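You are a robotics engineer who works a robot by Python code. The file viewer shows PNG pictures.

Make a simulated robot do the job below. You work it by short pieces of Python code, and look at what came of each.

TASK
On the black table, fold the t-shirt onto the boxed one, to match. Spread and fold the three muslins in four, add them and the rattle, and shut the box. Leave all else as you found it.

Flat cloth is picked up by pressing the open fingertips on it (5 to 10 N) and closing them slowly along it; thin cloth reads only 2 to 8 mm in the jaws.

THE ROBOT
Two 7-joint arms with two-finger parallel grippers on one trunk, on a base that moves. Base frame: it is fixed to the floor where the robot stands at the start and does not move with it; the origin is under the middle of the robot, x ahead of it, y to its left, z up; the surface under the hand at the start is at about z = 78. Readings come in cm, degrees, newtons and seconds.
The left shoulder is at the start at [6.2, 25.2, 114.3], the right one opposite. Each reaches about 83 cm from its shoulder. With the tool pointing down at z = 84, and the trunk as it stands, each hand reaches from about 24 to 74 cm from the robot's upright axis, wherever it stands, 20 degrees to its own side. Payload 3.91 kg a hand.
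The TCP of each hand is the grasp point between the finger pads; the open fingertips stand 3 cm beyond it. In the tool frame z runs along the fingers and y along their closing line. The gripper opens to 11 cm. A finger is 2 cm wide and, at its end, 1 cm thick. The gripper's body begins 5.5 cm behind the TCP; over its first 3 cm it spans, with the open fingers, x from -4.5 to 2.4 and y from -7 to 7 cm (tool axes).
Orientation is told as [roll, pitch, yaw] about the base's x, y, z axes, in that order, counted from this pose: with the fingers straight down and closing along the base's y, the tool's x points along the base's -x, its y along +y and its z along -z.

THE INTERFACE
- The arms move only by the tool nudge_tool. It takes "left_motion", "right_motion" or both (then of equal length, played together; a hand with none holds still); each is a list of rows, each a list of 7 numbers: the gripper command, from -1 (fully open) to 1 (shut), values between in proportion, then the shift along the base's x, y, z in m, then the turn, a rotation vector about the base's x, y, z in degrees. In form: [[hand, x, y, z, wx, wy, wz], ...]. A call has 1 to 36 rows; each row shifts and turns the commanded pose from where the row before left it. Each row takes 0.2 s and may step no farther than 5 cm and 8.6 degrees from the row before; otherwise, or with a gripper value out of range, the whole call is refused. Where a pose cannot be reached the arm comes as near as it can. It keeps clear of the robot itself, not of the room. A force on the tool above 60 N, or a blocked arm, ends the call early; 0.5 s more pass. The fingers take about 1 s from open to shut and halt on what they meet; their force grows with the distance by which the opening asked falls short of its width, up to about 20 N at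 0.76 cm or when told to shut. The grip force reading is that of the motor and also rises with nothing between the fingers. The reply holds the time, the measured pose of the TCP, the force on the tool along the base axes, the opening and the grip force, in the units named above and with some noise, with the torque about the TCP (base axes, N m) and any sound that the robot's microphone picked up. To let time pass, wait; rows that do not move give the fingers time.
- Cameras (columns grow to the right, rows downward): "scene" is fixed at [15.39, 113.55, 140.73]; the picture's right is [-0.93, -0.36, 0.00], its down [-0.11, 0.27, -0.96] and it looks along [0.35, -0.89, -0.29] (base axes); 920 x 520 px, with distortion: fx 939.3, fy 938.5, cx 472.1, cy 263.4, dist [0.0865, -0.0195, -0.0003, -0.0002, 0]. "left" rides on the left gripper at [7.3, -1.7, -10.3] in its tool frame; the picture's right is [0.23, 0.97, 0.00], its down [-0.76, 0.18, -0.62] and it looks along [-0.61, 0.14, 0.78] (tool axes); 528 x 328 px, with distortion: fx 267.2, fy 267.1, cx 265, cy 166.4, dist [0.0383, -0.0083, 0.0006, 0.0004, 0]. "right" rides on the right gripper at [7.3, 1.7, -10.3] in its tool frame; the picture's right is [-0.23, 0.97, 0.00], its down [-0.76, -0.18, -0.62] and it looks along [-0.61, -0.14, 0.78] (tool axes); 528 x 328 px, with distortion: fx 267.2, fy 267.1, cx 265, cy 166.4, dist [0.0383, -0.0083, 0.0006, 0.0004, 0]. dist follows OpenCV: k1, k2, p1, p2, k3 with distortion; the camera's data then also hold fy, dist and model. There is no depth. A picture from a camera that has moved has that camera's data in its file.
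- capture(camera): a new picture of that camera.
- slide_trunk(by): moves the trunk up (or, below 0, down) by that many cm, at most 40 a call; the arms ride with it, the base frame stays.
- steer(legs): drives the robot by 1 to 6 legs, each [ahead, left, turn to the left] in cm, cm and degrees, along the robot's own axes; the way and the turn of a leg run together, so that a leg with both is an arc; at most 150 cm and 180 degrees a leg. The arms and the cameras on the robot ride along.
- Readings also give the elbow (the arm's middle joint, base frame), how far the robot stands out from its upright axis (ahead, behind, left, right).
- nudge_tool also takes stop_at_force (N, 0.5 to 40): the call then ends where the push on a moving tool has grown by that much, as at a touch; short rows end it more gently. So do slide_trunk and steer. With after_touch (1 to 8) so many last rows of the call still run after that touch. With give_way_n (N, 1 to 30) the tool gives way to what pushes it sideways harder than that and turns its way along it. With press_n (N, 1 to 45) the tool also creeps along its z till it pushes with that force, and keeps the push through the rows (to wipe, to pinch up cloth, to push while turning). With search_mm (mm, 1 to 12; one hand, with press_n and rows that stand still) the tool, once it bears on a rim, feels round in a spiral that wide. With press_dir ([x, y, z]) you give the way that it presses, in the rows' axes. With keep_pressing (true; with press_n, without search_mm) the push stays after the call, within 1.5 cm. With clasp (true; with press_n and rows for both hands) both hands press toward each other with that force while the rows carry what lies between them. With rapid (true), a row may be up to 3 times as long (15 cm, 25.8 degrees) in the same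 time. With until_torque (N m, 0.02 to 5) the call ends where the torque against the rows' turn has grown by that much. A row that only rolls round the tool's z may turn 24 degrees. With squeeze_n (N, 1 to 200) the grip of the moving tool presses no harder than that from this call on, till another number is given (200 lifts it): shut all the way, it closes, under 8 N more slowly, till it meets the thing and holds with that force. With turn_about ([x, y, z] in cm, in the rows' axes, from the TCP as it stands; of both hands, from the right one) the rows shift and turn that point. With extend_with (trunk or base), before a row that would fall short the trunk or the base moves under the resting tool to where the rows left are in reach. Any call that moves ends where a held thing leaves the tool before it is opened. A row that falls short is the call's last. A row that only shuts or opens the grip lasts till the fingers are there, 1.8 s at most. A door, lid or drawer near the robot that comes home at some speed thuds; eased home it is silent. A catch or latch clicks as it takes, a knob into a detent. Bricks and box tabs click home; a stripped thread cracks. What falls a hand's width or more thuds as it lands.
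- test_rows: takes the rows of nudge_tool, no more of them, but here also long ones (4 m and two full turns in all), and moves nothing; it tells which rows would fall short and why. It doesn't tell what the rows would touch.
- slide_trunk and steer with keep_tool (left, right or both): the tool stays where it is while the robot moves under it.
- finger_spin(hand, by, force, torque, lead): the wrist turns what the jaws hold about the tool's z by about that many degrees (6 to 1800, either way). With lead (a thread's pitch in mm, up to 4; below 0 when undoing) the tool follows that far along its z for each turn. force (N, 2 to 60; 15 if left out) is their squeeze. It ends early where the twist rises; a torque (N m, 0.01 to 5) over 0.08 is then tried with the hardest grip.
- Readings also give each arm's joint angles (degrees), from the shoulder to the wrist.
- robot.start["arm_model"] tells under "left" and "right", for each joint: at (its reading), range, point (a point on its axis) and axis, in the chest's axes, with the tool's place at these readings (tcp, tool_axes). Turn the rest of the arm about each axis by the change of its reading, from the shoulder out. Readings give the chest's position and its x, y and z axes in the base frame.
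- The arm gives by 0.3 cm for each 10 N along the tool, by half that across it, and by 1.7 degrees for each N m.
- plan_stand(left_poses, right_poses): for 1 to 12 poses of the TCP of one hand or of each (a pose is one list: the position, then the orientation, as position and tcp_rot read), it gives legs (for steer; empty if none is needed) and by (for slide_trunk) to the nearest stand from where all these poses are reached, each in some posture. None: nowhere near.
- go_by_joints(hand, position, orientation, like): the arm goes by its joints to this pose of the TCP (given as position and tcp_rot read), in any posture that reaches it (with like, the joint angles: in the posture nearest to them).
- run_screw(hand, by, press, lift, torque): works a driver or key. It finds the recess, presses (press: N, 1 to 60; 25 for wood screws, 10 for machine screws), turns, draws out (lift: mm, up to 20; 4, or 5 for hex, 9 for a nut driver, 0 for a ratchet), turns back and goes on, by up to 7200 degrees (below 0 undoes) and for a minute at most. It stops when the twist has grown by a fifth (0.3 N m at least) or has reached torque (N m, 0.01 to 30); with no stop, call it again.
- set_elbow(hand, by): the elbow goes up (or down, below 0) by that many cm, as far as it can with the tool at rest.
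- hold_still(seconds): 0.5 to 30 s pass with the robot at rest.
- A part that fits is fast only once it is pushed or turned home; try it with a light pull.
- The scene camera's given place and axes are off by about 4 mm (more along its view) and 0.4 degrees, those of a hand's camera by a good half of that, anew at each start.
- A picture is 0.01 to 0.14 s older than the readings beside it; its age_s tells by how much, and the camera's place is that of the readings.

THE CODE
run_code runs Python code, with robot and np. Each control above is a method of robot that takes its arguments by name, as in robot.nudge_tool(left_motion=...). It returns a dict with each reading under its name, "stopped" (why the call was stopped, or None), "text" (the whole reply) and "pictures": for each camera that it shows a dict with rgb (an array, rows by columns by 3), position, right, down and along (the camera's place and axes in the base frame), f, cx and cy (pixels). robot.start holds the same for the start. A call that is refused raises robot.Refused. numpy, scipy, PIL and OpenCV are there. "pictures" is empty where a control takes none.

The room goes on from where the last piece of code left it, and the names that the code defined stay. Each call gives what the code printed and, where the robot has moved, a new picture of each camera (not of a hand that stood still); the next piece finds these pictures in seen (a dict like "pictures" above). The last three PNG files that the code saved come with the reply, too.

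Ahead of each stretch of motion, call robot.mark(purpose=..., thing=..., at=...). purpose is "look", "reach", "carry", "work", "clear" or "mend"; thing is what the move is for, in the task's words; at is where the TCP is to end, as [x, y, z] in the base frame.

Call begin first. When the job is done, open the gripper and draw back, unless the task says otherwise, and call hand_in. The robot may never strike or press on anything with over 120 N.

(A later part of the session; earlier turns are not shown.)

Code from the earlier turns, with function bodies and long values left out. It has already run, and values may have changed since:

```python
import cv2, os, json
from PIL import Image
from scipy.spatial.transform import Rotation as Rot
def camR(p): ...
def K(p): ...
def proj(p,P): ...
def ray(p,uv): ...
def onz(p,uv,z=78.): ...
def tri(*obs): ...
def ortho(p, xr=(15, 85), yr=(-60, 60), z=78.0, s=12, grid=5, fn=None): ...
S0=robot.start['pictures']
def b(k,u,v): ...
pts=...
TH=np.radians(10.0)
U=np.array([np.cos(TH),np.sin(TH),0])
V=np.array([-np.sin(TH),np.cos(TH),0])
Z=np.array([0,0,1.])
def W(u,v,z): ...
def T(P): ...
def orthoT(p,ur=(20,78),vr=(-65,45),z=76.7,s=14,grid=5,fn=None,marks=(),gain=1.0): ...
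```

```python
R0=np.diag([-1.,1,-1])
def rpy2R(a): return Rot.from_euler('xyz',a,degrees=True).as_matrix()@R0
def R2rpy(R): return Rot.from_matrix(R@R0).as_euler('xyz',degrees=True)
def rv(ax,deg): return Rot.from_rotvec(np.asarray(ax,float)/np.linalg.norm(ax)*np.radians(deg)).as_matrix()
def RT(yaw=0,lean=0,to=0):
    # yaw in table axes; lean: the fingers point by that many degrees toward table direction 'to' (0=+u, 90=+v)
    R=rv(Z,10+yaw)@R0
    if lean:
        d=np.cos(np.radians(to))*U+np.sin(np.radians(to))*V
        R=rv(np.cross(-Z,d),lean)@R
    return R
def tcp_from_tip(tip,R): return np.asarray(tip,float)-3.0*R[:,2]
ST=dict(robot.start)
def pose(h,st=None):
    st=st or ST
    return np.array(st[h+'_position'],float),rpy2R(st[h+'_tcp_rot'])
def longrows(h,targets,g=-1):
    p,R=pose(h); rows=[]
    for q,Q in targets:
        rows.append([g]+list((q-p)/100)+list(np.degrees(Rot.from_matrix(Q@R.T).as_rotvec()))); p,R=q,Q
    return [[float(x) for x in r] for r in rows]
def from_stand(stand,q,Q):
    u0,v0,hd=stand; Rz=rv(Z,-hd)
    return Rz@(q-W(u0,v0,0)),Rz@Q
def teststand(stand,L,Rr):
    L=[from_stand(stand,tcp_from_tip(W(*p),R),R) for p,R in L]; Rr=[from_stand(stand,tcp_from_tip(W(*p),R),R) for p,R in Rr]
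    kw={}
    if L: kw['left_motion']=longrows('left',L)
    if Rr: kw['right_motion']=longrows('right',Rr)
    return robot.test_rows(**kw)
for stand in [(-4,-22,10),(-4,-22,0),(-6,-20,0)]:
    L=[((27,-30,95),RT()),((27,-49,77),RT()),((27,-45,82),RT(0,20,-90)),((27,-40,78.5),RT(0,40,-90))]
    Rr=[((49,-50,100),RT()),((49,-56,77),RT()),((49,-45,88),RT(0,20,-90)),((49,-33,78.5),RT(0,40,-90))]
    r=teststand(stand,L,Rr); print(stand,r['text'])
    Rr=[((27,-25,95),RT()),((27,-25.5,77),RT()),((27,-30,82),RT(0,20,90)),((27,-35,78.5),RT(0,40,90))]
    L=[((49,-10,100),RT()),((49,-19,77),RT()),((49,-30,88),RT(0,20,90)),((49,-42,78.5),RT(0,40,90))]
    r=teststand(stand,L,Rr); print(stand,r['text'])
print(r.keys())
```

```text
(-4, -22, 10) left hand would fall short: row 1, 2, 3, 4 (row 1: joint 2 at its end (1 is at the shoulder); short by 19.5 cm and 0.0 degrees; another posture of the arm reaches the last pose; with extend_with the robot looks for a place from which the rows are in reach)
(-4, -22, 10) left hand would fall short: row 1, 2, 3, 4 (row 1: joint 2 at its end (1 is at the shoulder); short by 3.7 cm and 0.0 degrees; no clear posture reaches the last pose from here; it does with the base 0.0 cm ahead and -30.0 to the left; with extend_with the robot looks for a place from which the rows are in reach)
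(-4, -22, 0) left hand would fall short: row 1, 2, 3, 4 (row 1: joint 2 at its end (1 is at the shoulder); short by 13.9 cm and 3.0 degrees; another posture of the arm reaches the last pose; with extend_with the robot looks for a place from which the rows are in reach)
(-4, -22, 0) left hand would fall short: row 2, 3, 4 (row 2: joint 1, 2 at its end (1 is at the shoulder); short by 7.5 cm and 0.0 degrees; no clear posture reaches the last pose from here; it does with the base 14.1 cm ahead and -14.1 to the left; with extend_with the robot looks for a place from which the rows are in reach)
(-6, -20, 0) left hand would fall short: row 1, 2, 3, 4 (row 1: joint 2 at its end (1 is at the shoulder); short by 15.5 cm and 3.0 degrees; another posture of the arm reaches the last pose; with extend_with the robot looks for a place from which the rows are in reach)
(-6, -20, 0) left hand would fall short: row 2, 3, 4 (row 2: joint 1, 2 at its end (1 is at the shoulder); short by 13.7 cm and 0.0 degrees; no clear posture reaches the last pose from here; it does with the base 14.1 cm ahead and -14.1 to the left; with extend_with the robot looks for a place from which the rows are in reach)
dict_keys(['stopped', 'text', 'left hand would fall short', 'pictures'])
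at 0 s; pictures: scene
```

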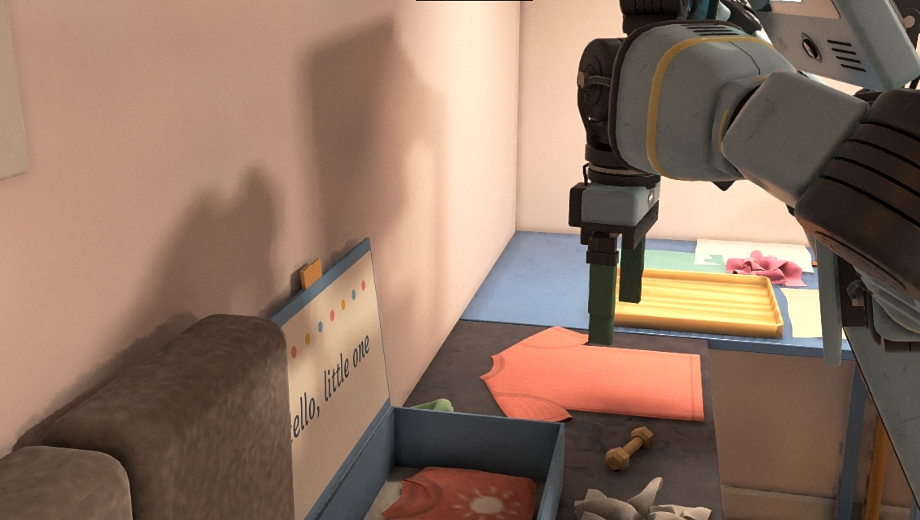

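```python
from scipy.optimize import least_squares
AM=robot.start['arm_model']
def chest(st=None):
    st=st or ST
    return np.array(st['chest position'],float),np.array(st['chest axes'],float).T
def fk(h,q,ch=None):
    m=AM[h]; cp,cR=ch or chest()
    R=np.eye(3); t=np.zeros(3); P=[]
    for i in range(7):
        a=np.array(m['axis'][i]); a=a/np.linalg.norm(a); p=np.array(m['point'][i])
        P.append(R@p+t)
        th=np.radians(q[i]-m['at'][i]); Kx=np.array([[0,-a[2],a[1]],[a[2],0,-a[0]],[-a[1],a[0],0]])
        Ri=np.eye(3)+np.sin(th)*Kx+(1-np.cos(th))*Kx@Kx
        t=R@(p-Ri@p)+t; R=R@Ri
    tcp=R@np.array(m['tcp'])+t; A=R@np.array(m['tool_axes']).T
    return cR@tcp+cp,cR@A,np.array([cR@x+cp for x in P])
for h in ('left','right'):
    p,R,P=fk(h,ST[h+'_joint angles']); print(p.round(2),R2rpy(R).round(1),P.round(1).tolist())
    p,R,P=fk(h,[0]*7,(np.zeros(3),np.eye(3))); print('zero',p.round(2),R.round(2).tolist(),P.round(1).tolist())
def ik(h,p,R,q0,ch=None,w=0.002):
    rg=np.array(AM[h]['range']); q0=np.clip(q0,rg[:,0]+.5,rg[:,1]-.5)
    def f(q):
        a,B,_=fk(h,q,ch); return np.r_[a-p,20*Rot.from_matrix(B@R.T).as_rotvec(),w*(q-q0)]
    s=least_squares(f,q0,bounds=(rg[:,0],rg[:,1]),max_nfev=60)
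    return s.x,np.linalg.norm(s.fun[:6])
def margin(h,q):
    rg=np.array(AM[h]['range']); return np.minimum(q-rg[:,0],rg[:,1]-q)
def iks(h,p,R,ch=None,n=25,seed=0):
    rg=np.array(AM[h]['range']); rs=np.random.RandomState(seed); out=[]
    for i in range(n):
        q,e=ik(h,p,R,rs.uniform(rg[:,0],rg[:,1]),ch)
        if e<0.1: out.append(q)
    return sorted(out,key=lambda q:-margin(h,q).min())
def chest_at(stand):
    cp,cR=chest(robot.start); Rz=rv(Z,stand[2]); return (Rz@cp+W(stand[0],stand[1],0),Rz@cR)
ch=chest_at((-4,-22,5))
for h,p in [('left',(27,-49,77)),('left',(49,-19,77)),('left',(55,25,80)),('right',(49,-56,77)),('right',(27,-25,77))]:
    print(h,p)
    for q in iks(h,tcp_from_tip(W(*p),RT()),RT(),ch)[:8]:
        print('  ',q.round(0),margin(h,q).min().round(0),T(fk(h,q,ch)[2][3]).round(0))
```

```text
[ 32.33  32.84 113.41] [0.5 0.1 0.2] [[6.2, 18.2, 114.3], [6.2, 25.2, 114.3], [6.9, 34.3, 118.3], [11.3, 54.9, 128.8], [19.3, 48.9, 131.1], [32.4, 32.7, 132.4], [32.4, 32.7, 126.9]]
zero [  1.98  25.2  -83.  ] [[-1.0, 0.0, 0.0], [0.0, 1.0, -0.0], [0.0, -0.0, -1.0]] [[2.0, 18.2, 0.0], [2.0, 25.2, 0.0], [2.0, 25.2, -10.0], [5.0, 25.2, -33.3], [2.0, 25.2, -43.1], [2.0, 25.2, -64.0], [2.0, 25.2, -69.5]]
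[ 36.35   0.27 121.06] [-0.2 -0.2  0.2] [[6.2, -18.2, 114.3], [6.2, -25.2, 114.3], [14.1, -27.4, 120.0], [33.0, -29.7, 133.8], [35.7, -20.3, 137.0], [36.3, 0.3, 140.1], [36.3, 0.3, 134.6]]
zero [  2.  -25.2 -83. ] [[-1.0, -0.0, 0.0], [-0.0, 1.0, 0.0], [-0.0, 0.0, -1.0]] [[2.0, -18.2, 0.0], [2.0, -25.2, 0.0], [2.0, -25.2, -10.0], [5.0, -25.2, -33.3], [2.0, -25.2, -43.1], [2.0, -25.2, -64.0], [2.0, -25.2, -69.5]]
left (27, -49, 77)
left (49, -19, 77)
   [ 116.   16. -118.   83.  -87.   63. -108.] 29.0 [ 38.   6. 113.]
   [  92.   19.  -81.   83. -113.   88. -113.] 27.0 [ 35.   8. 101.]
   [  87.   18.  -73.   83. -118.   92. -115.] 23.0 [34.  8. 99.]
   [ 122.   12. -128.   83.  -78.   55. -109.] 19.0 [ 38.   4. 116.]
   [ 81.  16. -65.  83.  55. -98.  62.] 17.0 [32.  7. 97.]
   [  70.    9.  -46.   83.   37. -108.   52.] 7.0 [29.  3. 92.]
   [  65.    3.  -36.   83.   25. -113.   44.] 2.0 [27.  0. 90.]
   [  64.    3.  -36.   83. -155.  113. -136.] 2.0 [27.  0. 90.]
left (55, 25, 80)
   [ 76.  54. -44.  67.  65. -91.   8.] 24.0 [ 24.  27. 102.]
   [ 96.  -3.  80.  67. -68. -90. -57.] 20.0 [ 36.   1. 103.]
   [108.  -3.  99.  67.  94.  78. 120.] 20.0 [ 37.   1. 109.]
   [-49. 128.  36.  67. 119. -57.   7.] 17.0 [ 28.  26. 118.]
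   [ 69.  48. -26.  67.  52. -99.   4.] 16.0 [24. 25. 99.]
   [  67.   44.  -18.   67.   46. -102.    1.] 13.0 [24. 23. 98.]
   [128.   7. 137.  67.  54.  54. 128.] 10.0 [ 37.   6. 119.]
   [128.   8. 137.  67.  53.  53. 128.] 10.0 [ 37.   6. 119.]
right (49, -56, 77)
   [ 108.   43. -105.   83.  -93.   69. -144.] 28.0 [ 24. -70. 110.]
   [  85.   42.  -68.   83. -113.   88. -148.] 24.0 [ 21. -70. 101.]
   [ 79.  40. -58.  83.  62. -92.  29.] 23.0 [ 21. -69.  99.]
   [  67.   30.  -34.   83.   44. -104.   21.] 11.0 [ 20. -65.  94.]
   [  66.   29.  -31.   83.   42. -106.   19.] 9.0 [ 20. -64.  93.]
   [  65.   28.  -30.   83.   41. -106.   18.] 9.0 [ 20. -64.  93.]
   [  65.   27.  -28.   83. -141.  107. -163.] 8.0 [ 20. -63.  92.]
   [ 66. -18.  32.  83. 145. 109. 146.] 5.0 [ 23. -41.  91.]
right (27, -25, 77)
   [  99.   13. -103.  117. -113.   83.  -78.] 27.0 [ 31. -55. 104.]
   [ 124.    2. -126.  117. -100.   55.  -69.] 21.0 [ 33. -49. 117.]
   [  87.   15.  -93.  117. -119.   94.  -83.] 21.0 [ 28. -56.  98.]
   [  81.   15.  -87.  117. -123.   99.  -86.] 16.0 [ 27. -56.  96.]
   [  62.   11.  -69.  117. -138.  115. -100.] 0.0 [ 20. -53.  88.]
   [  62.   11.  -69.  117. -138.  115. -100.] 0.0 [ 20. -53.  88.]
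   [  62.   11.  -69.  117.   42. -115.   80.] 0.0 [ 20. -53.  88.]
   [  62.   11.  -69.  117.   42. -115.   80.] 0.0 [ 20. -53.  88.]
at 0 s; pictures: none, as the robot has not moved
```

```python
def best(h,p,R,ch,seeds):
    bm=-99; bq=None
    for s in seeds:
        q,e=ik(h,tcp_from_tip(W(*p),R),R,np.array(s,float),ch)
        m=margin(h,q).min() if e<0.1 else -e
        if m>bm: bm,bq=m,q
    return round(float(bm)),bq
SL=[[100,10,-95,90,-105,80,-100],[120,0,-125,90,-85,55,-90]]
SR=[[100,20,-95,90,-105,80,-100],[120,10,-125,90,-85,55,-90]]
need=[('left',(27,-49.5,77),RT()),('left',(27,-40,78.5),RT(0,40,-90)),('right',(49,-56,77),RT()),('right',(49,-33,78.5),RT(0,40,-90)),
('right',(27,-25,77),RT()),('right',(27,-35,78.5),RT(0,40,90)),('left',(49,-19,77),RT()),('left',(49,-42,78.5),RT(0,40,90)),('left',(60,-37,77),RT()),('left',(60,10,80),RT()),('right',(58,-49,77),RT())]
for stand in [(-4,-24,0),(-4,-24,-8),(-4,-24,-15),(0,-24,-8),(0,-24,-15),(-2,-20,-15),(-2,-20,-22),(-2,-28,-5)]:
    ch=chest_at(stand)
    print(stand,[best(h,p,R,ch,SL if h=='left' else SR)[0] for h,p,R in need])
print(AM['left']['axis'],AM['right']['axis'])
```

```text
(-4, -24, 0) [3, 24, 27, 0, 29, 19, 37, -7, -2, 19, 14]
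(-4, -24, -8) [12, 19, 20, -3, 21, 26, 38, -4, 22, 21, -1]
(-4, -24, -15) [20, 14, 13, -6, 14, 32, 36, -2, 37, 22, -3]
(0, -24, -8) [10, 12, 27, -1, 21, 18, 35, -3, 30, 27, 16]
(0, -24, -15) [17, 7, 21, -4, 16, 24, 28, 0, 37, 27, 0]
(-2, -20, -15) [12, 12, 12, -3, 22, 28, 36, -3, 32, 31, -2]
(-2, -20, -22) [21, 7, 3, -6, 16, 31, 29, -1, 37, 31, -4]
(-2, -28, -5) [15, 14, 31, -3, 17, 20, 38, -2, 29, 17, 16]
[[0.0, -1.0, 0.0], [0.9611, 0.0, 0.2762], [0.1119, -0.9143, -0.3894], [0.7886, 0.3201, -0.525], [-0.5363, 0.7758, -0.3324], [-0.6952, -0.6294, -0.3473], [-0.4404, -0.0089, 0.8978]] [[0.0, -1.0, 0.0], [0.8814, 0.0, -0.4724], [0.4605, -0.2229, 0.8592], [-0.8875, -0.0981, 0.4503], [-0.0366, 0.989, 0.1434], [-0.896, 0.0311, -0.443], [0.4432, -0.0024, -0.8964]]
at 0 s; pictures: none, as the robot has not moved
```

```python
for stand in [(-2,-24,-6),(0,-24,-8)]:
  ch=chest_at(stand)
  for h,p,to in [('right',(49,-33,78.5),-90),('left',(49,-42,78.5),90)]:
    for lean in (20,30,40):
        R=RT(0,lean,to); s=iks(h,tcp_from_tip(W(*p),R),R,ch,n=14)
        print(stand,h,lean,[(q.round(0).astype(int).tolist(),int(margin(h,q).min())) for q in s[:2]])
```

```text
(-2, -24, -6) right 20 [([89, -14, -77, 56, -135, 106, -131], 9), ([119, -20, -130, 56, -75, 75, -123], 2)]
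(-2, -24, -6) right 30 [([87, -21, -76, 46, -147, 110, -135], 1), ([82, -23, -64, 46, -162, 112, -141], 0)]
(-2, -24, -6) right 40 []
(-2, -24, -6) left 20 [([99, -19, -88, 33, -112, 99, -111], 4), ([94, -19, -75, 33, 52, -103, 66], 3)]
(-2, -24, -6) left 30 []
(-2, -24, -6) left 40 []
(0, -24, -8) right 20 [([89, -14, -79, 60, -134, 107, -129], 8), ([120, -21, -129, 60, -75, 75, -121], 1)]
(0, -24, -8) right 30 [([87, -21, -79, 51, -145, 112, -132], 2), ([108, -23, -115, 51, -98, 94, -121], 0)]
(0, -24, -8) right 40 []
(0, -24, -8) left 20 [([99, -12, -90, 47, -109, 100, -102], 11), ([116, -18, -129, 47, -66, 82, -103], 5)]
(0, -24, -8) left 30 []
(0, -24, -8) left 40 []
at 0 s; pictures: none, as the robot has not moved
```

```python
from scipy.spatial.transform import Slerp
from scipy.interpolate import PchipInterpolator, CubicSpline
GR={'left':-1.,'right':-1.}
def gw(w): return float(np.clip(1-w/5.5,-1,1))
def upd(r,show=True):
    for k,v in r.items():
        if k not in('pictures','text'): ST[k]=v
    ST['text']=r['text']
    if show: rep(r)
    return r
def tip(h):
    p,R=pose(h); return T(p+3*R[:,2])
def rep(r=None):
    if r is not None and r.get('stopped'): print('STOPPED:',r['stopped'])
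    if r is not None:
        std=('time','left_','right_','trunk travel','robot x','stands out','chest ')
        for l in r['text'].split('\n'):
            if not l.startswith(std): print('  >',l)
    for h in('left','right'):
        print(f" t={ST['time']} {h}: tip",tip(h).round(2),'rot',ST[h+'_tcp_rot'],'F',ST[h+'_force'],'open',ST[h+'_opening'],'gf',ST[h+'_gripper_force'],'q',np.round(ST[h+'_joint angles']).astype(int).tolist(),'el',T(ST[h+'_elbow']).round(0))
def mark(purpose,thing,tipT,R=None):
    R=RT() if R is None else R
    robot.mark(purpose=purpose,thing=thing,at=[round(float(x),1) for x in tcp_from_tip(W(*tipT),R)])
mark('reach','t-shirt',(27,-49.5,77))
r=upd(robot.steer(legs=[[4.8,-23.3,-7]])); print(r['text'])
ch=chest(); R=RT(); p=tcp_from_tip(W(27,-48,93),R)
q,e=ik('left',p,R,np.array([110,0,-105,90,80,-75,80.]),ch); print(q.round(0),e,T(fk('left',q)[2][3]))
```

```text
t=3.0 left: tip [ 39.77  -1.57 110.45] rot [0.5, 0.1, -6.7] F [-0.1, -0.1, -0.1] open 11.0 gf 0.1 q [16, 114, 38, 130, 125, -94, 51] el [ 26.  26. 129.]
 t=3.0 right: tip [ 34.11 -33.92 118.06] rot [-0.1, -0.1, -6.8] F [-0.1, -0.2, 0.2] open 11.0 gf 0.0 q [152, 13, -84, 97, -54, 98, -92] el [ 22. -62. 134.]
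time: 3.0
left_position: [39.44, 5.33, 113.45]
left_tcp_rot: [0.5, 0.1, -6.7]
left_force: [-0.1, -0.1, -0.1]
left_moment: [0.01, 0.0, 0.01]
left_opening: 11.0
left_gripper_force: 0.1
left_joint angles: [16.0, 113.9, 37.8, 129.8, 124.6, -94.0, 51.2]
left_elbow: [21.1, 29.8, 128.8]
right_position: [39.48, -27.48, 121.06]
right_tcp_rot: [-0.1, -0.1, -6.8]
right_force: [-0.1, -0.2, 0.2]
right_moment: [0.02, -0.02, 0.01]
right_opening: 11.0
right_gripper_force: 0.0
right_joint angles: [151.8, 12.9, -84.2, 96.6, -53.7, 98.5, -91.9]
right_elbow: [32.49, -56.8, 133.9]
trunk travel left (down, up): [-40.6, 10.8]
robot x, y, heading: [3.26, -23.17, -7.1]
stands out: [42.0, 29.0, 63.0, 36.0]
chest position: [7.75, -23.92, 115.2]
chest axes: [[0.8909, -0.1078, -0.4413], [0.1203, 0.9927, 0.0003], [0.4381, -0.0534, 0.8974]]
[121. -12. -93.  92.  94. -86. 121.] 0.00063406197938322 [ 40.05670412 -20.09162004 116.78357439]
at 3 s; pictures: scene, right, left
```

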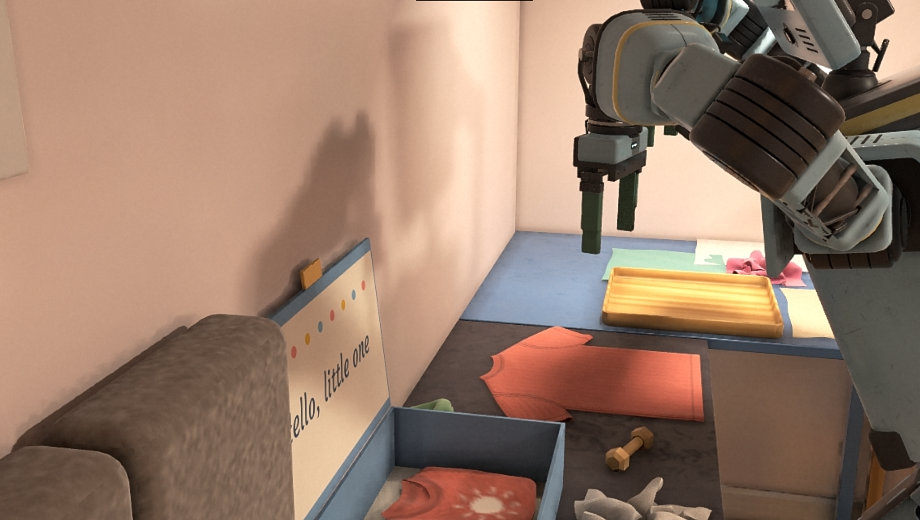

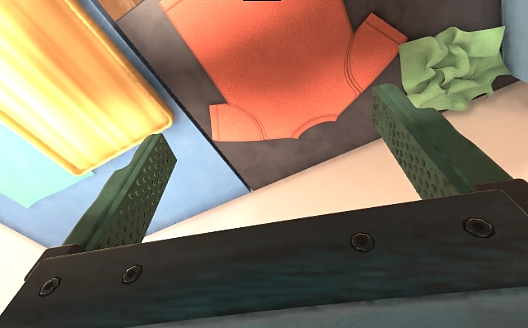

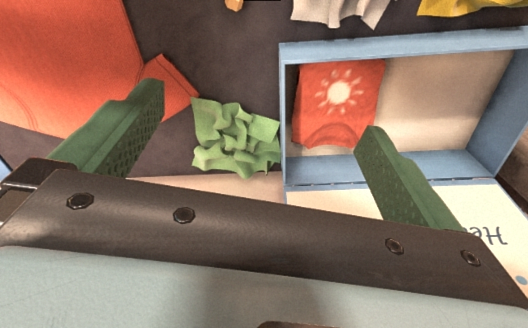

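```python
S1={k:dict(v) for k,v in seen.items()}
orthoT(S1['left'],ur=(38,74),vr=(-25,42),z=79.2,s=22,fn='a.png')
orthoT(S1['right'],ur=(24,76),vr=(-66,0),z=77,s=18,fn='b.png')
def big(p,fn,s=3,crop=None):
    im=Image.fromarray(p['rgb'])
    if crop: im=im.crop(crop)
    im.resize((im.width*s,im.height*s),Image.LANCZOS).save(fn)
big(S1['left'],'c.png')
```

```text
at 3 s; pictures: a.png, b.png, c.png
```

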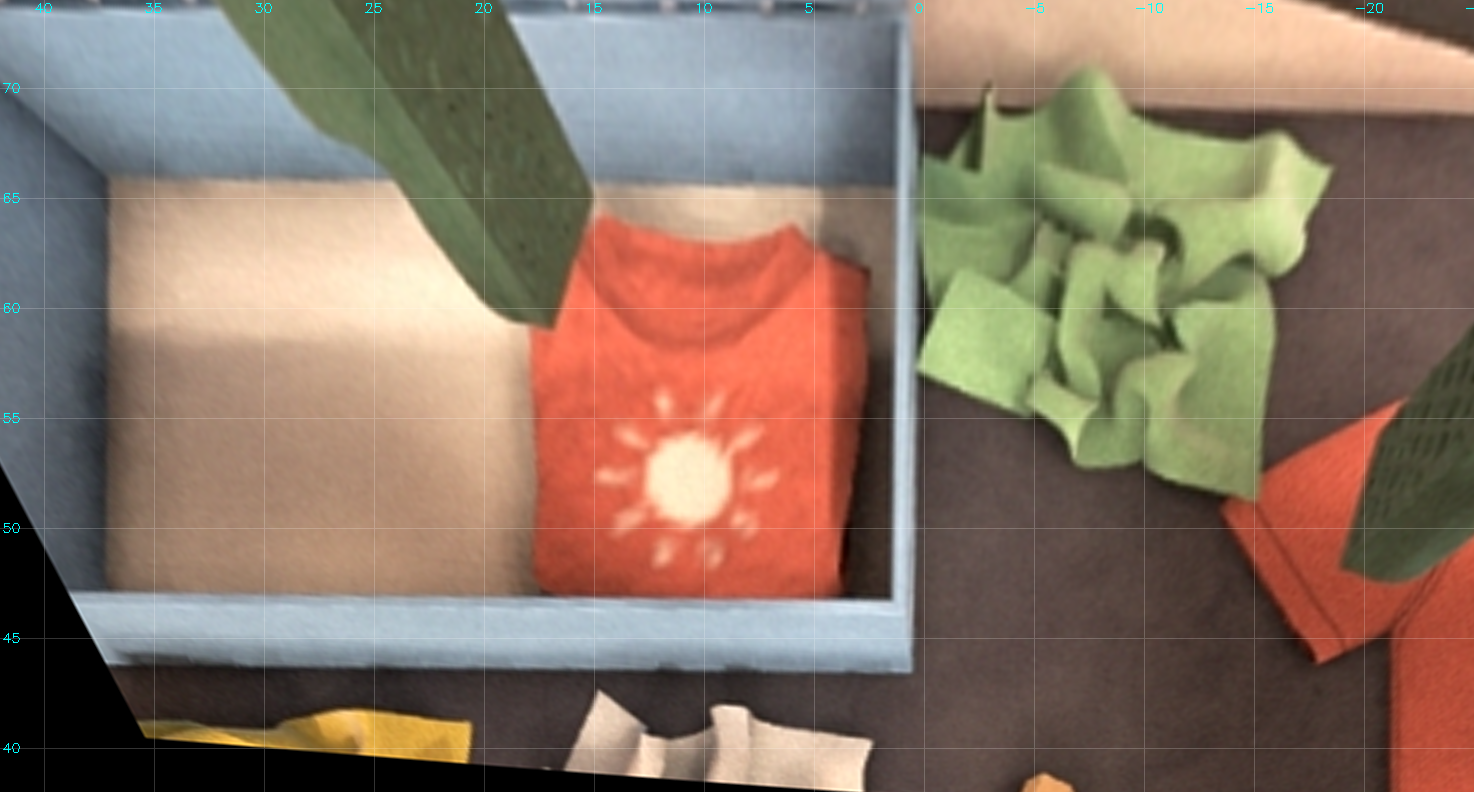

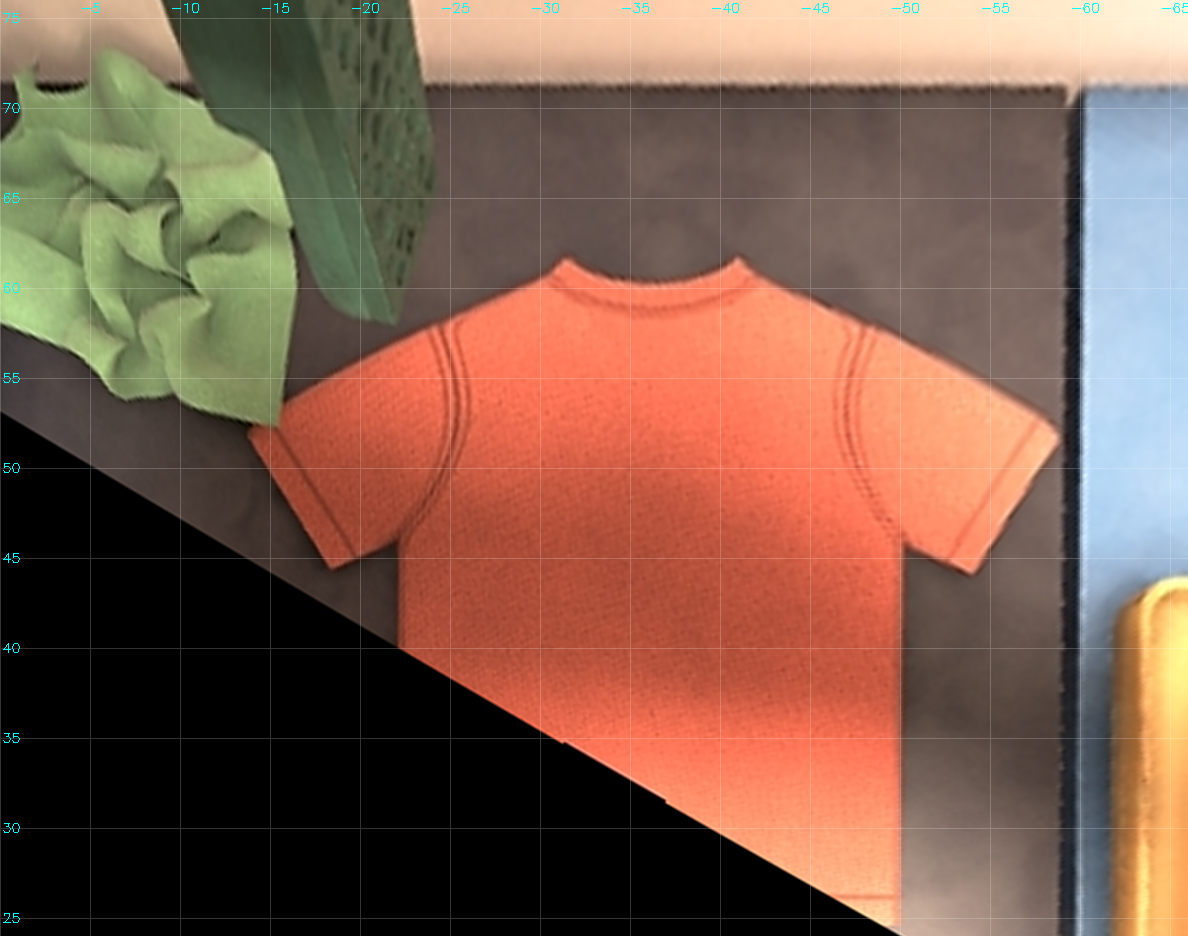

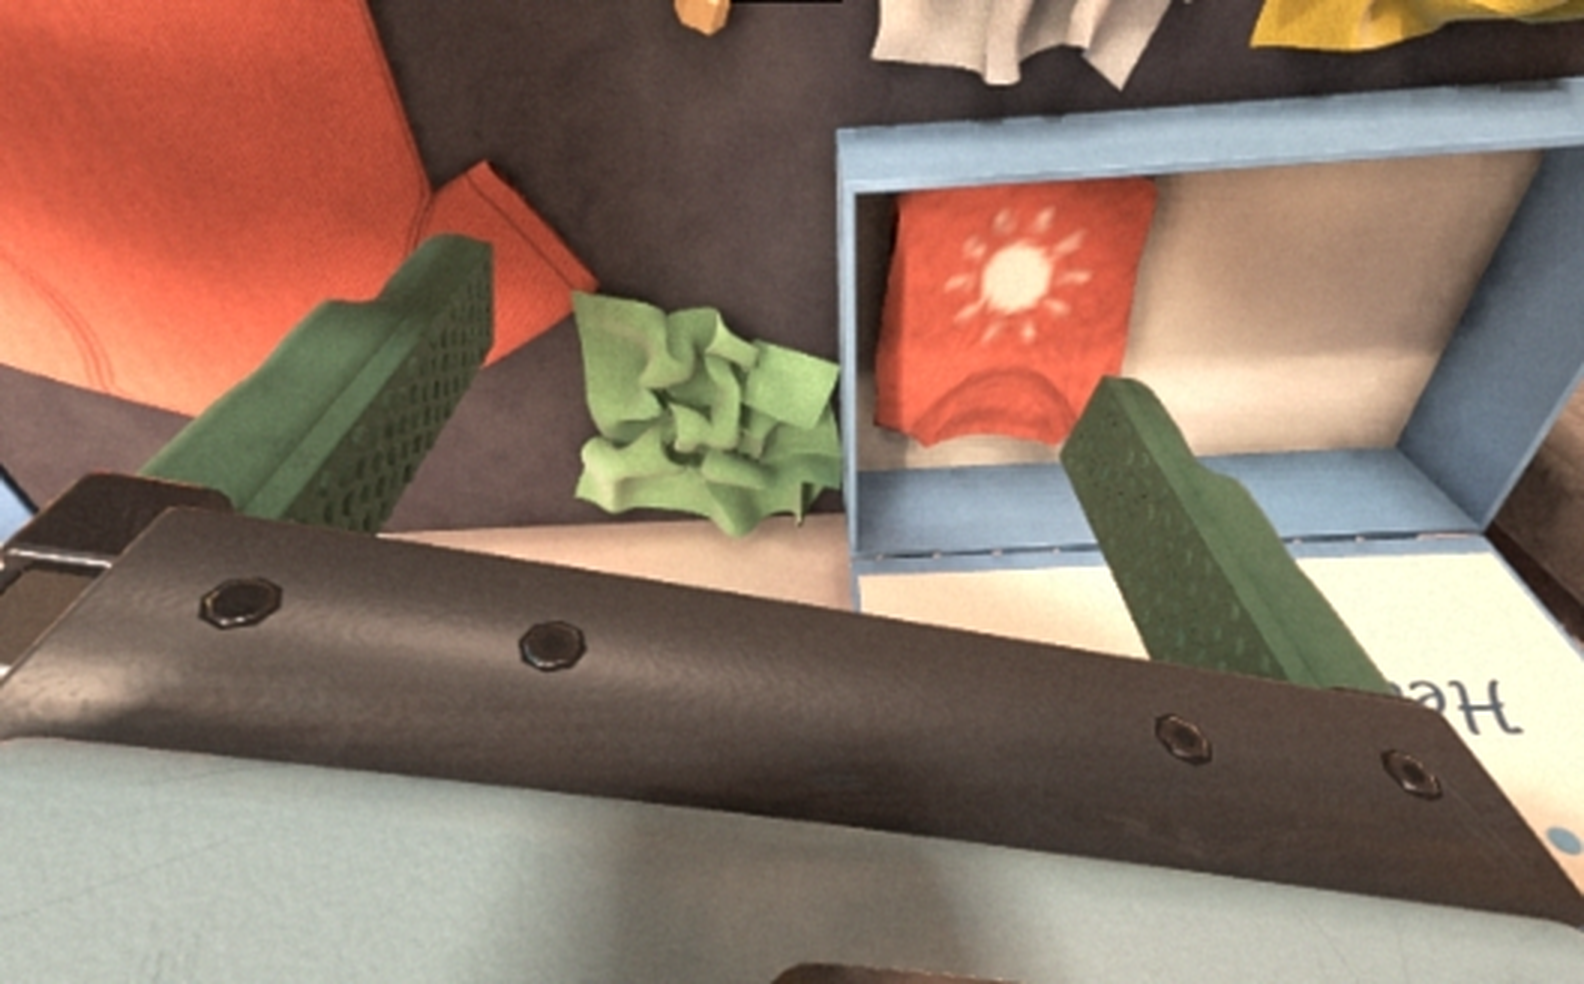

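```python
def plan(h,wps,n,ts=None,g=None,ease=True,start=None):
    """wps: list of (tip in table axes, R). returns rows; g: final opening in cm, or list of (fraction, opening)"""
    p0,Rs=start or pose(h)
    tips=[p0+3*Rs[:,2]]+[W(*w[0]) for w in wps]; Rl=[Rs]+[w[1] for w in wps]
    if ts is None:
        d=[np.linalg.norm(tips[i+1]-tips[i])+0.3*np.degrees(Rot.from_matrix(Rl[i+1]@Rl[i].T).magnitude())+1e-3 for i in range(len(wps))]
        ts=np.r_[0,np.cumsum(d)]/np.sum(d)
    else: ts=np.r_[0,ts]
    s=np.arange(1,n+1)/n
    if ease:
        a=min(0.3,2.5/n); vm=1/(1-a)
        s=np.where(s<a,vm*s*s/(2*a),np.where(s>1-a,1-vm*(1-s)**2/(2*a),vm*(s-a/2)))
    s=np.clip(s,0,1); ts[-1]=1.0
    P=PchipInterpolator(ts,np.array(tips))(s); Q=Slerp(ts,Rot.from_matrix(np.array(Rl)))(s).as_matrix()
    if g is None: G=[GR[h]]*n
    elif np.isscalar(g): G=[gw(g)]*n
    else: G=[gw(np.interp(x,[a for a,_ in g],[b for _,b in g])) for x in np.arange(1,n+1)/n]
    rows=[]; p,R=p0,Rs
    for i in range(n):
        q=P[i]-3*Q[i][:,2]
        rows.append([float(x) for x in [G[i]]+list((q-p)/100)+list(np.degrees(Rot.from_matrix(Q[i]@R.T).as_rotvec()))]); p,R=q,Q[i]
    return rows
def rows_ok(rows,vmax=4.9,wmax=8.4):
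    a=np.array(rows); return np.linalg.norm(a[:,1:4],axis=1).max()*100<=vmax and np.linalg.norm(a[:,4:],axis=1).max()<=wmax
def mk(L=None,R=None,gl=None,gr=None,v=4.0,ts=None,nmin=2,w=8.0):
    for n in range(nmin,37):
        kw={}
        if L: kw['left_motion']=plan('left',L,n,ts,gl)
        if R: kw['right_motion']=plan('right',R,n,ts,gr)
        if all(rows_ok(x,v,w) for x in kw.values()): return kw
    if all(rows_ok(x) for x in kw.values()): return kw
    raise ValueError('too long')
def run(kw,show=True,test=True,**opt):
    if test:
        t=robot.test_rows(**kw)
        if 'short' in t['text'] and 'would fall short' in t['text']:
            print('NOT RUN:',t['text']); raise RuntimeError('short')
    r=robot.nudge_tool(**kw,**opt)
    for h in('left','right'):
        if h+'_motion' in kw: GR[h]=kw[h+'_motion'][-1][0]
    return upd(r,show)
def go(L=None,R=None,gl=None,gr=None,v=4.0,ts=None,nmin=2,w=8.0,show=True,test=True,**opt):
    return run(mk(L,R,gl,gr,v,ts,nmin,w),show,test,**opt)
mark('reach','t-shirt',(49,-54.5,77))
r=go(R=[((47.5,-53,91),RT())],gr=3.5)
mark('reach','t-shirt',(26.5,-47.5,77))
R=RT(); p=tcp_from_tip(W(26,-46.5,90),R)
q,e=ik('left',p,R,np.array([115,-5,-95,92,90,-85,115.])); print(q.round(0),e)
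r=upd(robot.go_by_joints(hand='left',position=[float(x) for x in p],orientation=[0,0,10],like=[float(x) for x in q]))
```

```text
> right joints allow a turn about the tool's z of: [310.0, -30.0]
 t=5.8 left: tip [ 39.78  -1.55 110.45] rot [0.5, 0.0, -6.7] F [0.0, -0.3, 0.0] open 11.0 gf 0.1 q [16, 114, 38, 130, 124, -94, 51] el [ 26.  26. 129.]
 t=5.8 right: tip [ 47.5  -53.    90.95] rot [0.0, 0.2, 10.0] F [-0.1, 0.0, -0.1] open 3.47 gf 0.1 q [122, 29, -101, 89, -85, 82, -138] el [ 23. -71. 117.]
[116. -11. -94.  96.  90. -86. 124.] 0.0001759851319904463
 t=11.1 left: tip [ 26.05 -46.5   89.98] rot [0.0, 0.2, 10.1] F [-0.3, 0.1, 0.2] open 11.0 gf 0.1 q [114, -10, -93, 96, 88, -88, 124] el [ 41. -19. 113.]
 t=11.1 right: tip [ 47.51 -52.96  90.94] rot [0.0, 0.1, 9.9] F [-0.1, 0.0, -0.2] open 3.47 gf 0.0 q [122, 29, -102, 89, -84, 82, -138] el [ 23. -71. 117.]
at 11 s; pictures: scene, right, left
```

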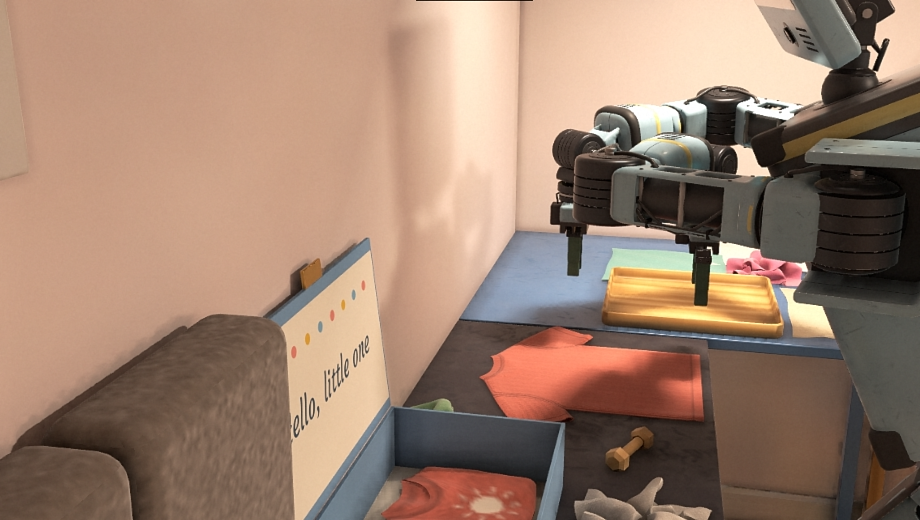

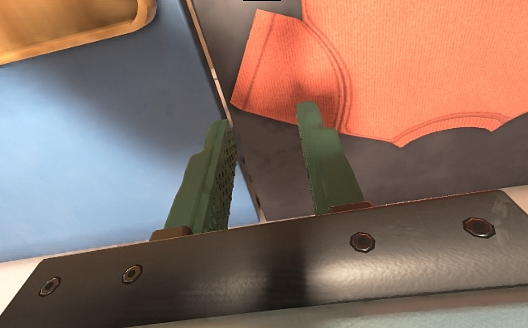

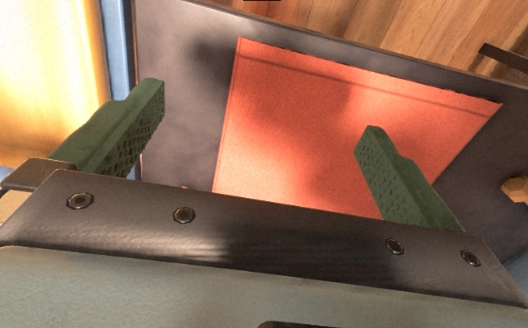

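```python
S2={k:dict(v) for k,v in seen.items()}
orthoT(S2['left'],ur=(18,48),vr=(-62,-18),z=77,s=28,fn='a.png',grid=2)
orthoT(S2['right'],ur=(40,72),vr=(-64,-24),z=77,s=28,fn='b.png',grid=2)
def P_(S,k,u,v): return (S[k],(u,v))
print(T(tri((S2['right'],(230,103)),(S1['right'],(210,105)))[0]))
print(T(tri((S2['right'],(400,147)),(S1['right'],(297,138.5)))[0]))
big(S2['left'],'c.png')
```

```text
[ 46.70508007 -54.88571869  80.36872519]
[ 60.14183376 -40.52406713  79.42294147]
at 11 s; pictures: a.png, b.png, c.png
```

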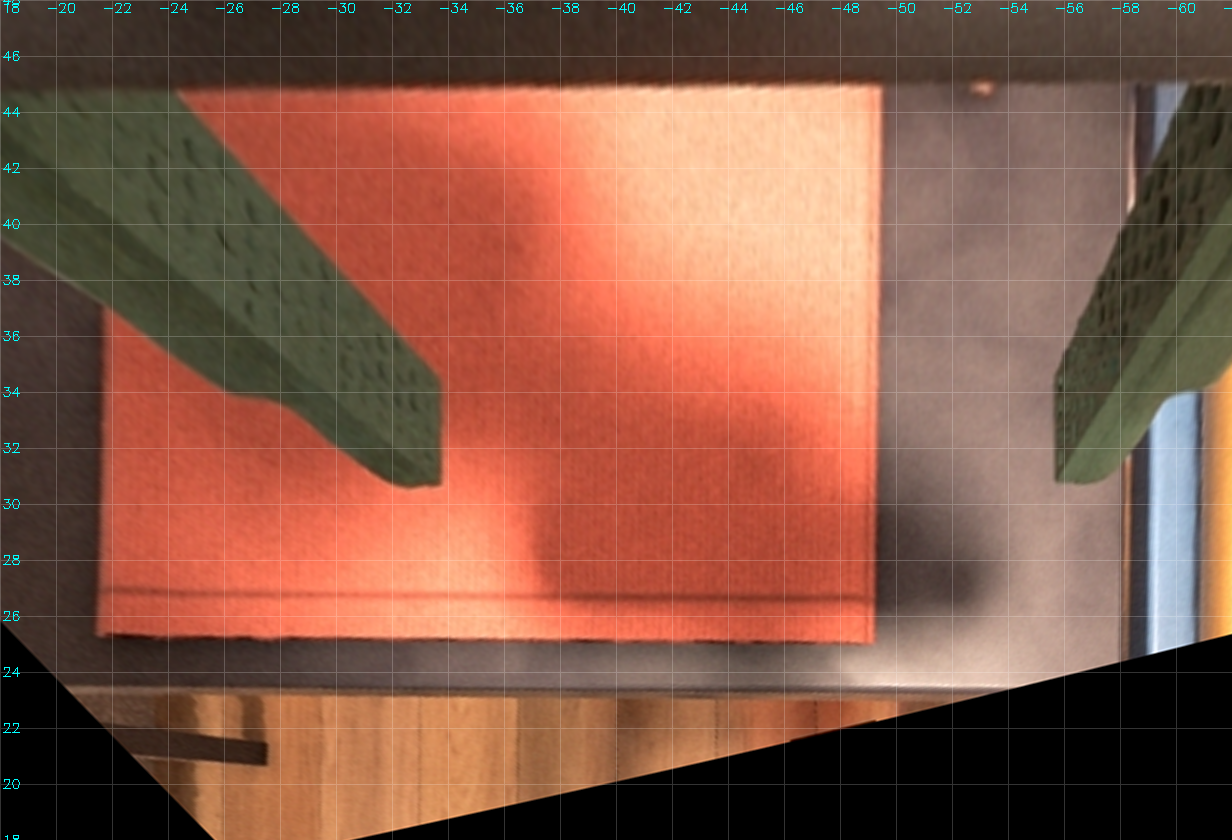

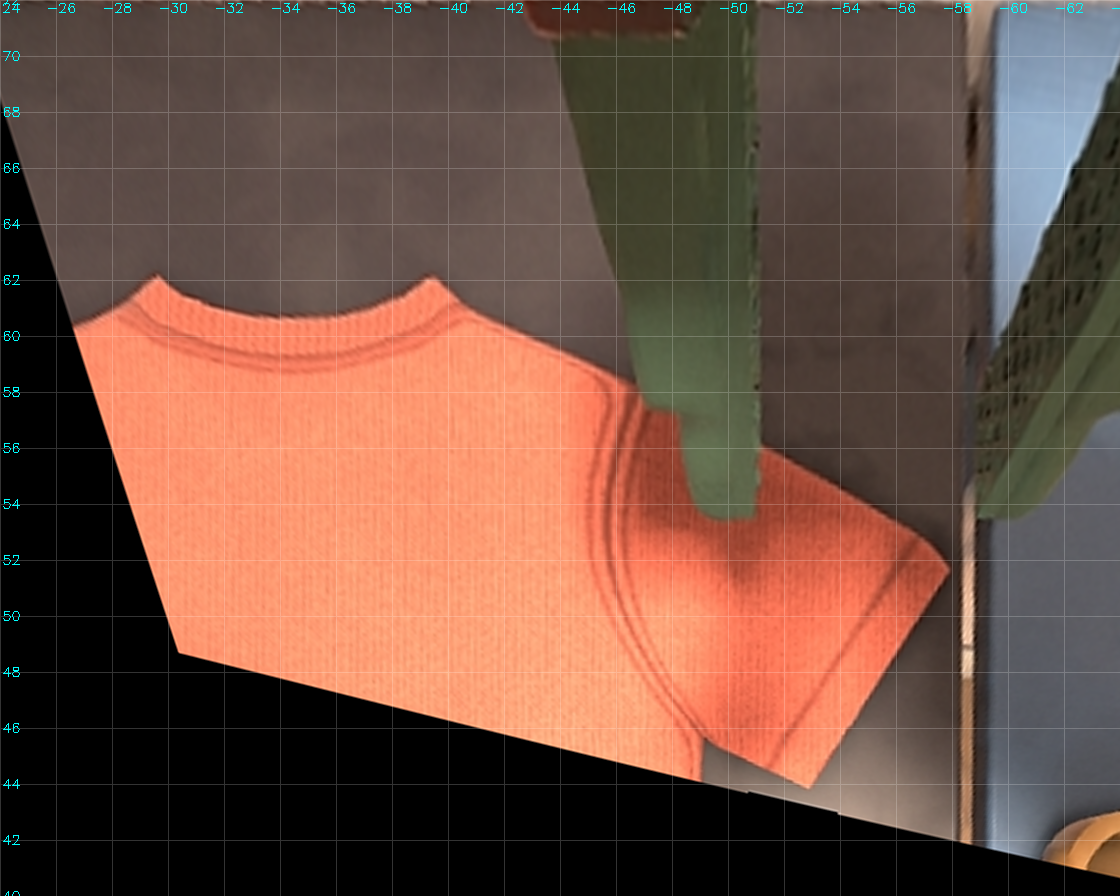

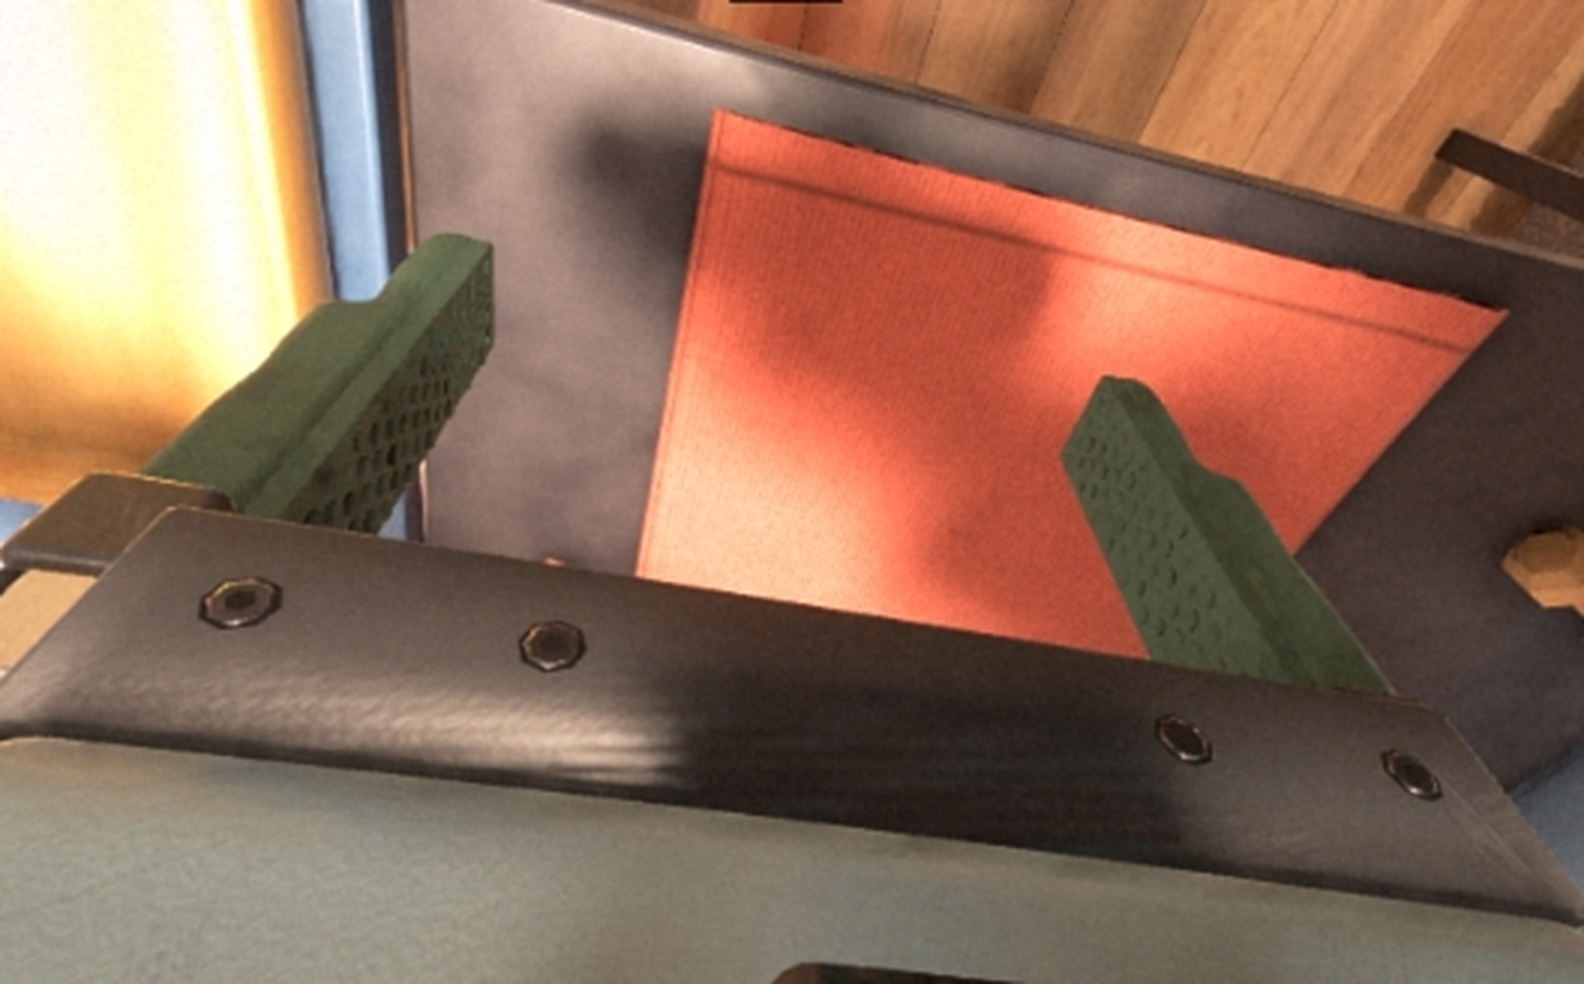

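```python
def still(h,n,g=None): return [[GR[h] if g is None else gw(g),0,0,0,0,0,0] for _ in range(n)]
mark('reach','t-shirt',(27,-46.8,78))
r=go(L=[((27,-46.8,84),RT()),((27,-46.8,79.5),RT())],R=[((49.3,-53.65,84),RT()),((49.3,-53.65,79.5),RT())],gl=3.2,gr=3.5,v=3.0)
r=run(dict(left_motion=still('left',6),right_motion=still('right',6)),press_n=7,test=False)
S3={k:dict(v) for k,v in r['pictures'].items()}
```

```text
> left joints allow a turn about the tool's z of: [290.0, -50.0]
  > right joints allow a turn about the tool's z of: [310.0, -30.0]
 t=12.7 left: tip [ 26.91 -46.79  79.47] rot [0.2, 0.0, 10.0] F [0.0, 0.1, 0.2] open 3.16 gf 0.0 q [105, -11, -103, 90, 79, -80, 121] el [ 40. -19. 108.]
 t=12.7 right: tip [ 49.3  -53.6   79.47] rot [0.1, 0.1, 9.9] F [-0.1, -0.1, 0.0] open 3.47 gf 0.0 q [111, 25, -105, 79, -91, 72, -142] el [ 25. -69. 111.]
  > left joints allow a turn about the tool's z of: [290.0, -70.0]
  > right joints allow a turn about the tool's z of: [310.0, -30.0]
 t=14.2 left: tip [ 26.9  -46.81  78.01] rot [0.2, 0.0, 10.0] F [-0.4, 0.1, 0.4] open 3.16 gf 0.0 q [104, -12, -104, 89, 78, -79, 120] el [ 39. -20. 107.]
 t=14.2 right: tip [ 49.35 -53.61  78.42] rot [0.0, -0.1, 9.9] F [-0.3, -0.3, 7.5] open 3.49 gf 0.2 q [110, 24, -105, 78, -92, 72, -142] el [ 25. -69. 110.]
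at 14 s; pictures: scene, right, left
```

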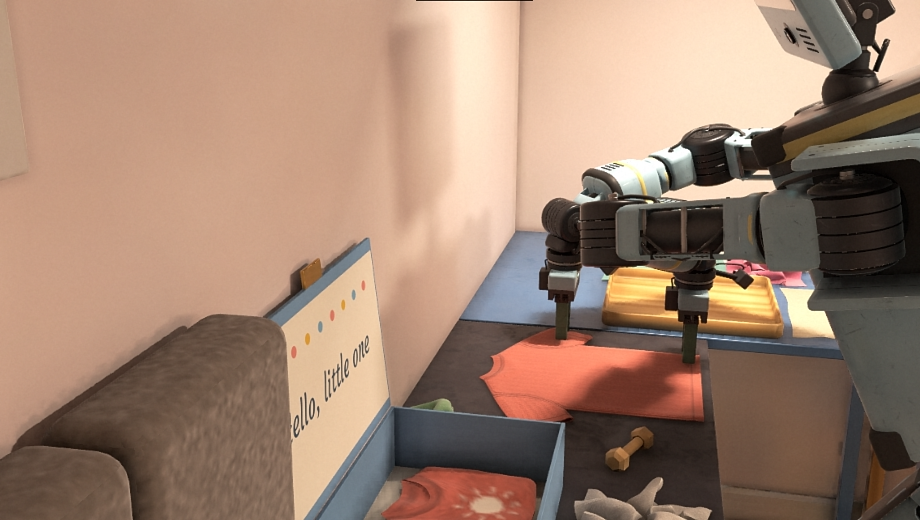

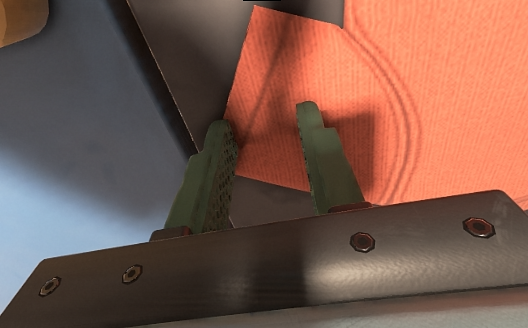

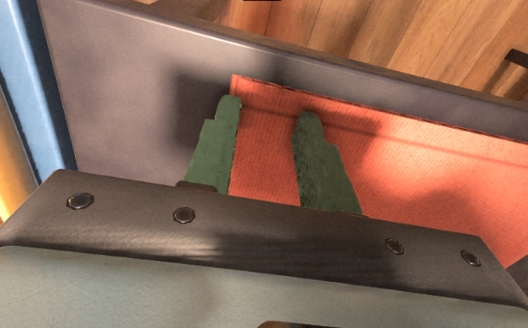

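```python
big(S3['left'],'a.png',s=6,crop=(170,50,380,190)); big(S3['right'],'b.png',s=6,crop=(170,0,400,210))
orthoT(S3['left'],ur=(22,36),vr=(-54,-38),z=77.9,s=60,fn='c.png',grid=1)
```

```text
Traceback (most recent call last):
  File "code14", line 2, in <module>
    big(S3['left'],'a.png',s=6,crop=(170,50,380,190)); big(S3['right'],'b.png',s=6,crop=(170,0,400,210))
        ~~^^^^^^^^
KeyError: 'left'
at 14 s; pictures: none, as the robot has not moved
```

```python
print(S3.keys(), seen.keys())
def snap(): return {k:dict(v) for k,v in seen.items()}
S3=snap()
big(S3['left'],'a.png',s=6,crop=(170,50,380,190)); big(S3['right'],'b.png',s=6,crop=(170,0,400,210))
orthoT(S3['left'],ur=(22,36),vr=(-54,-38),z=77.9,s=60,fn='c.png',grid=1)
```

```text
dict_keys([]) dict_keys(['scene', 'right', 'left'])
at 14 s; pictures: a.png, b.png, c.png
```

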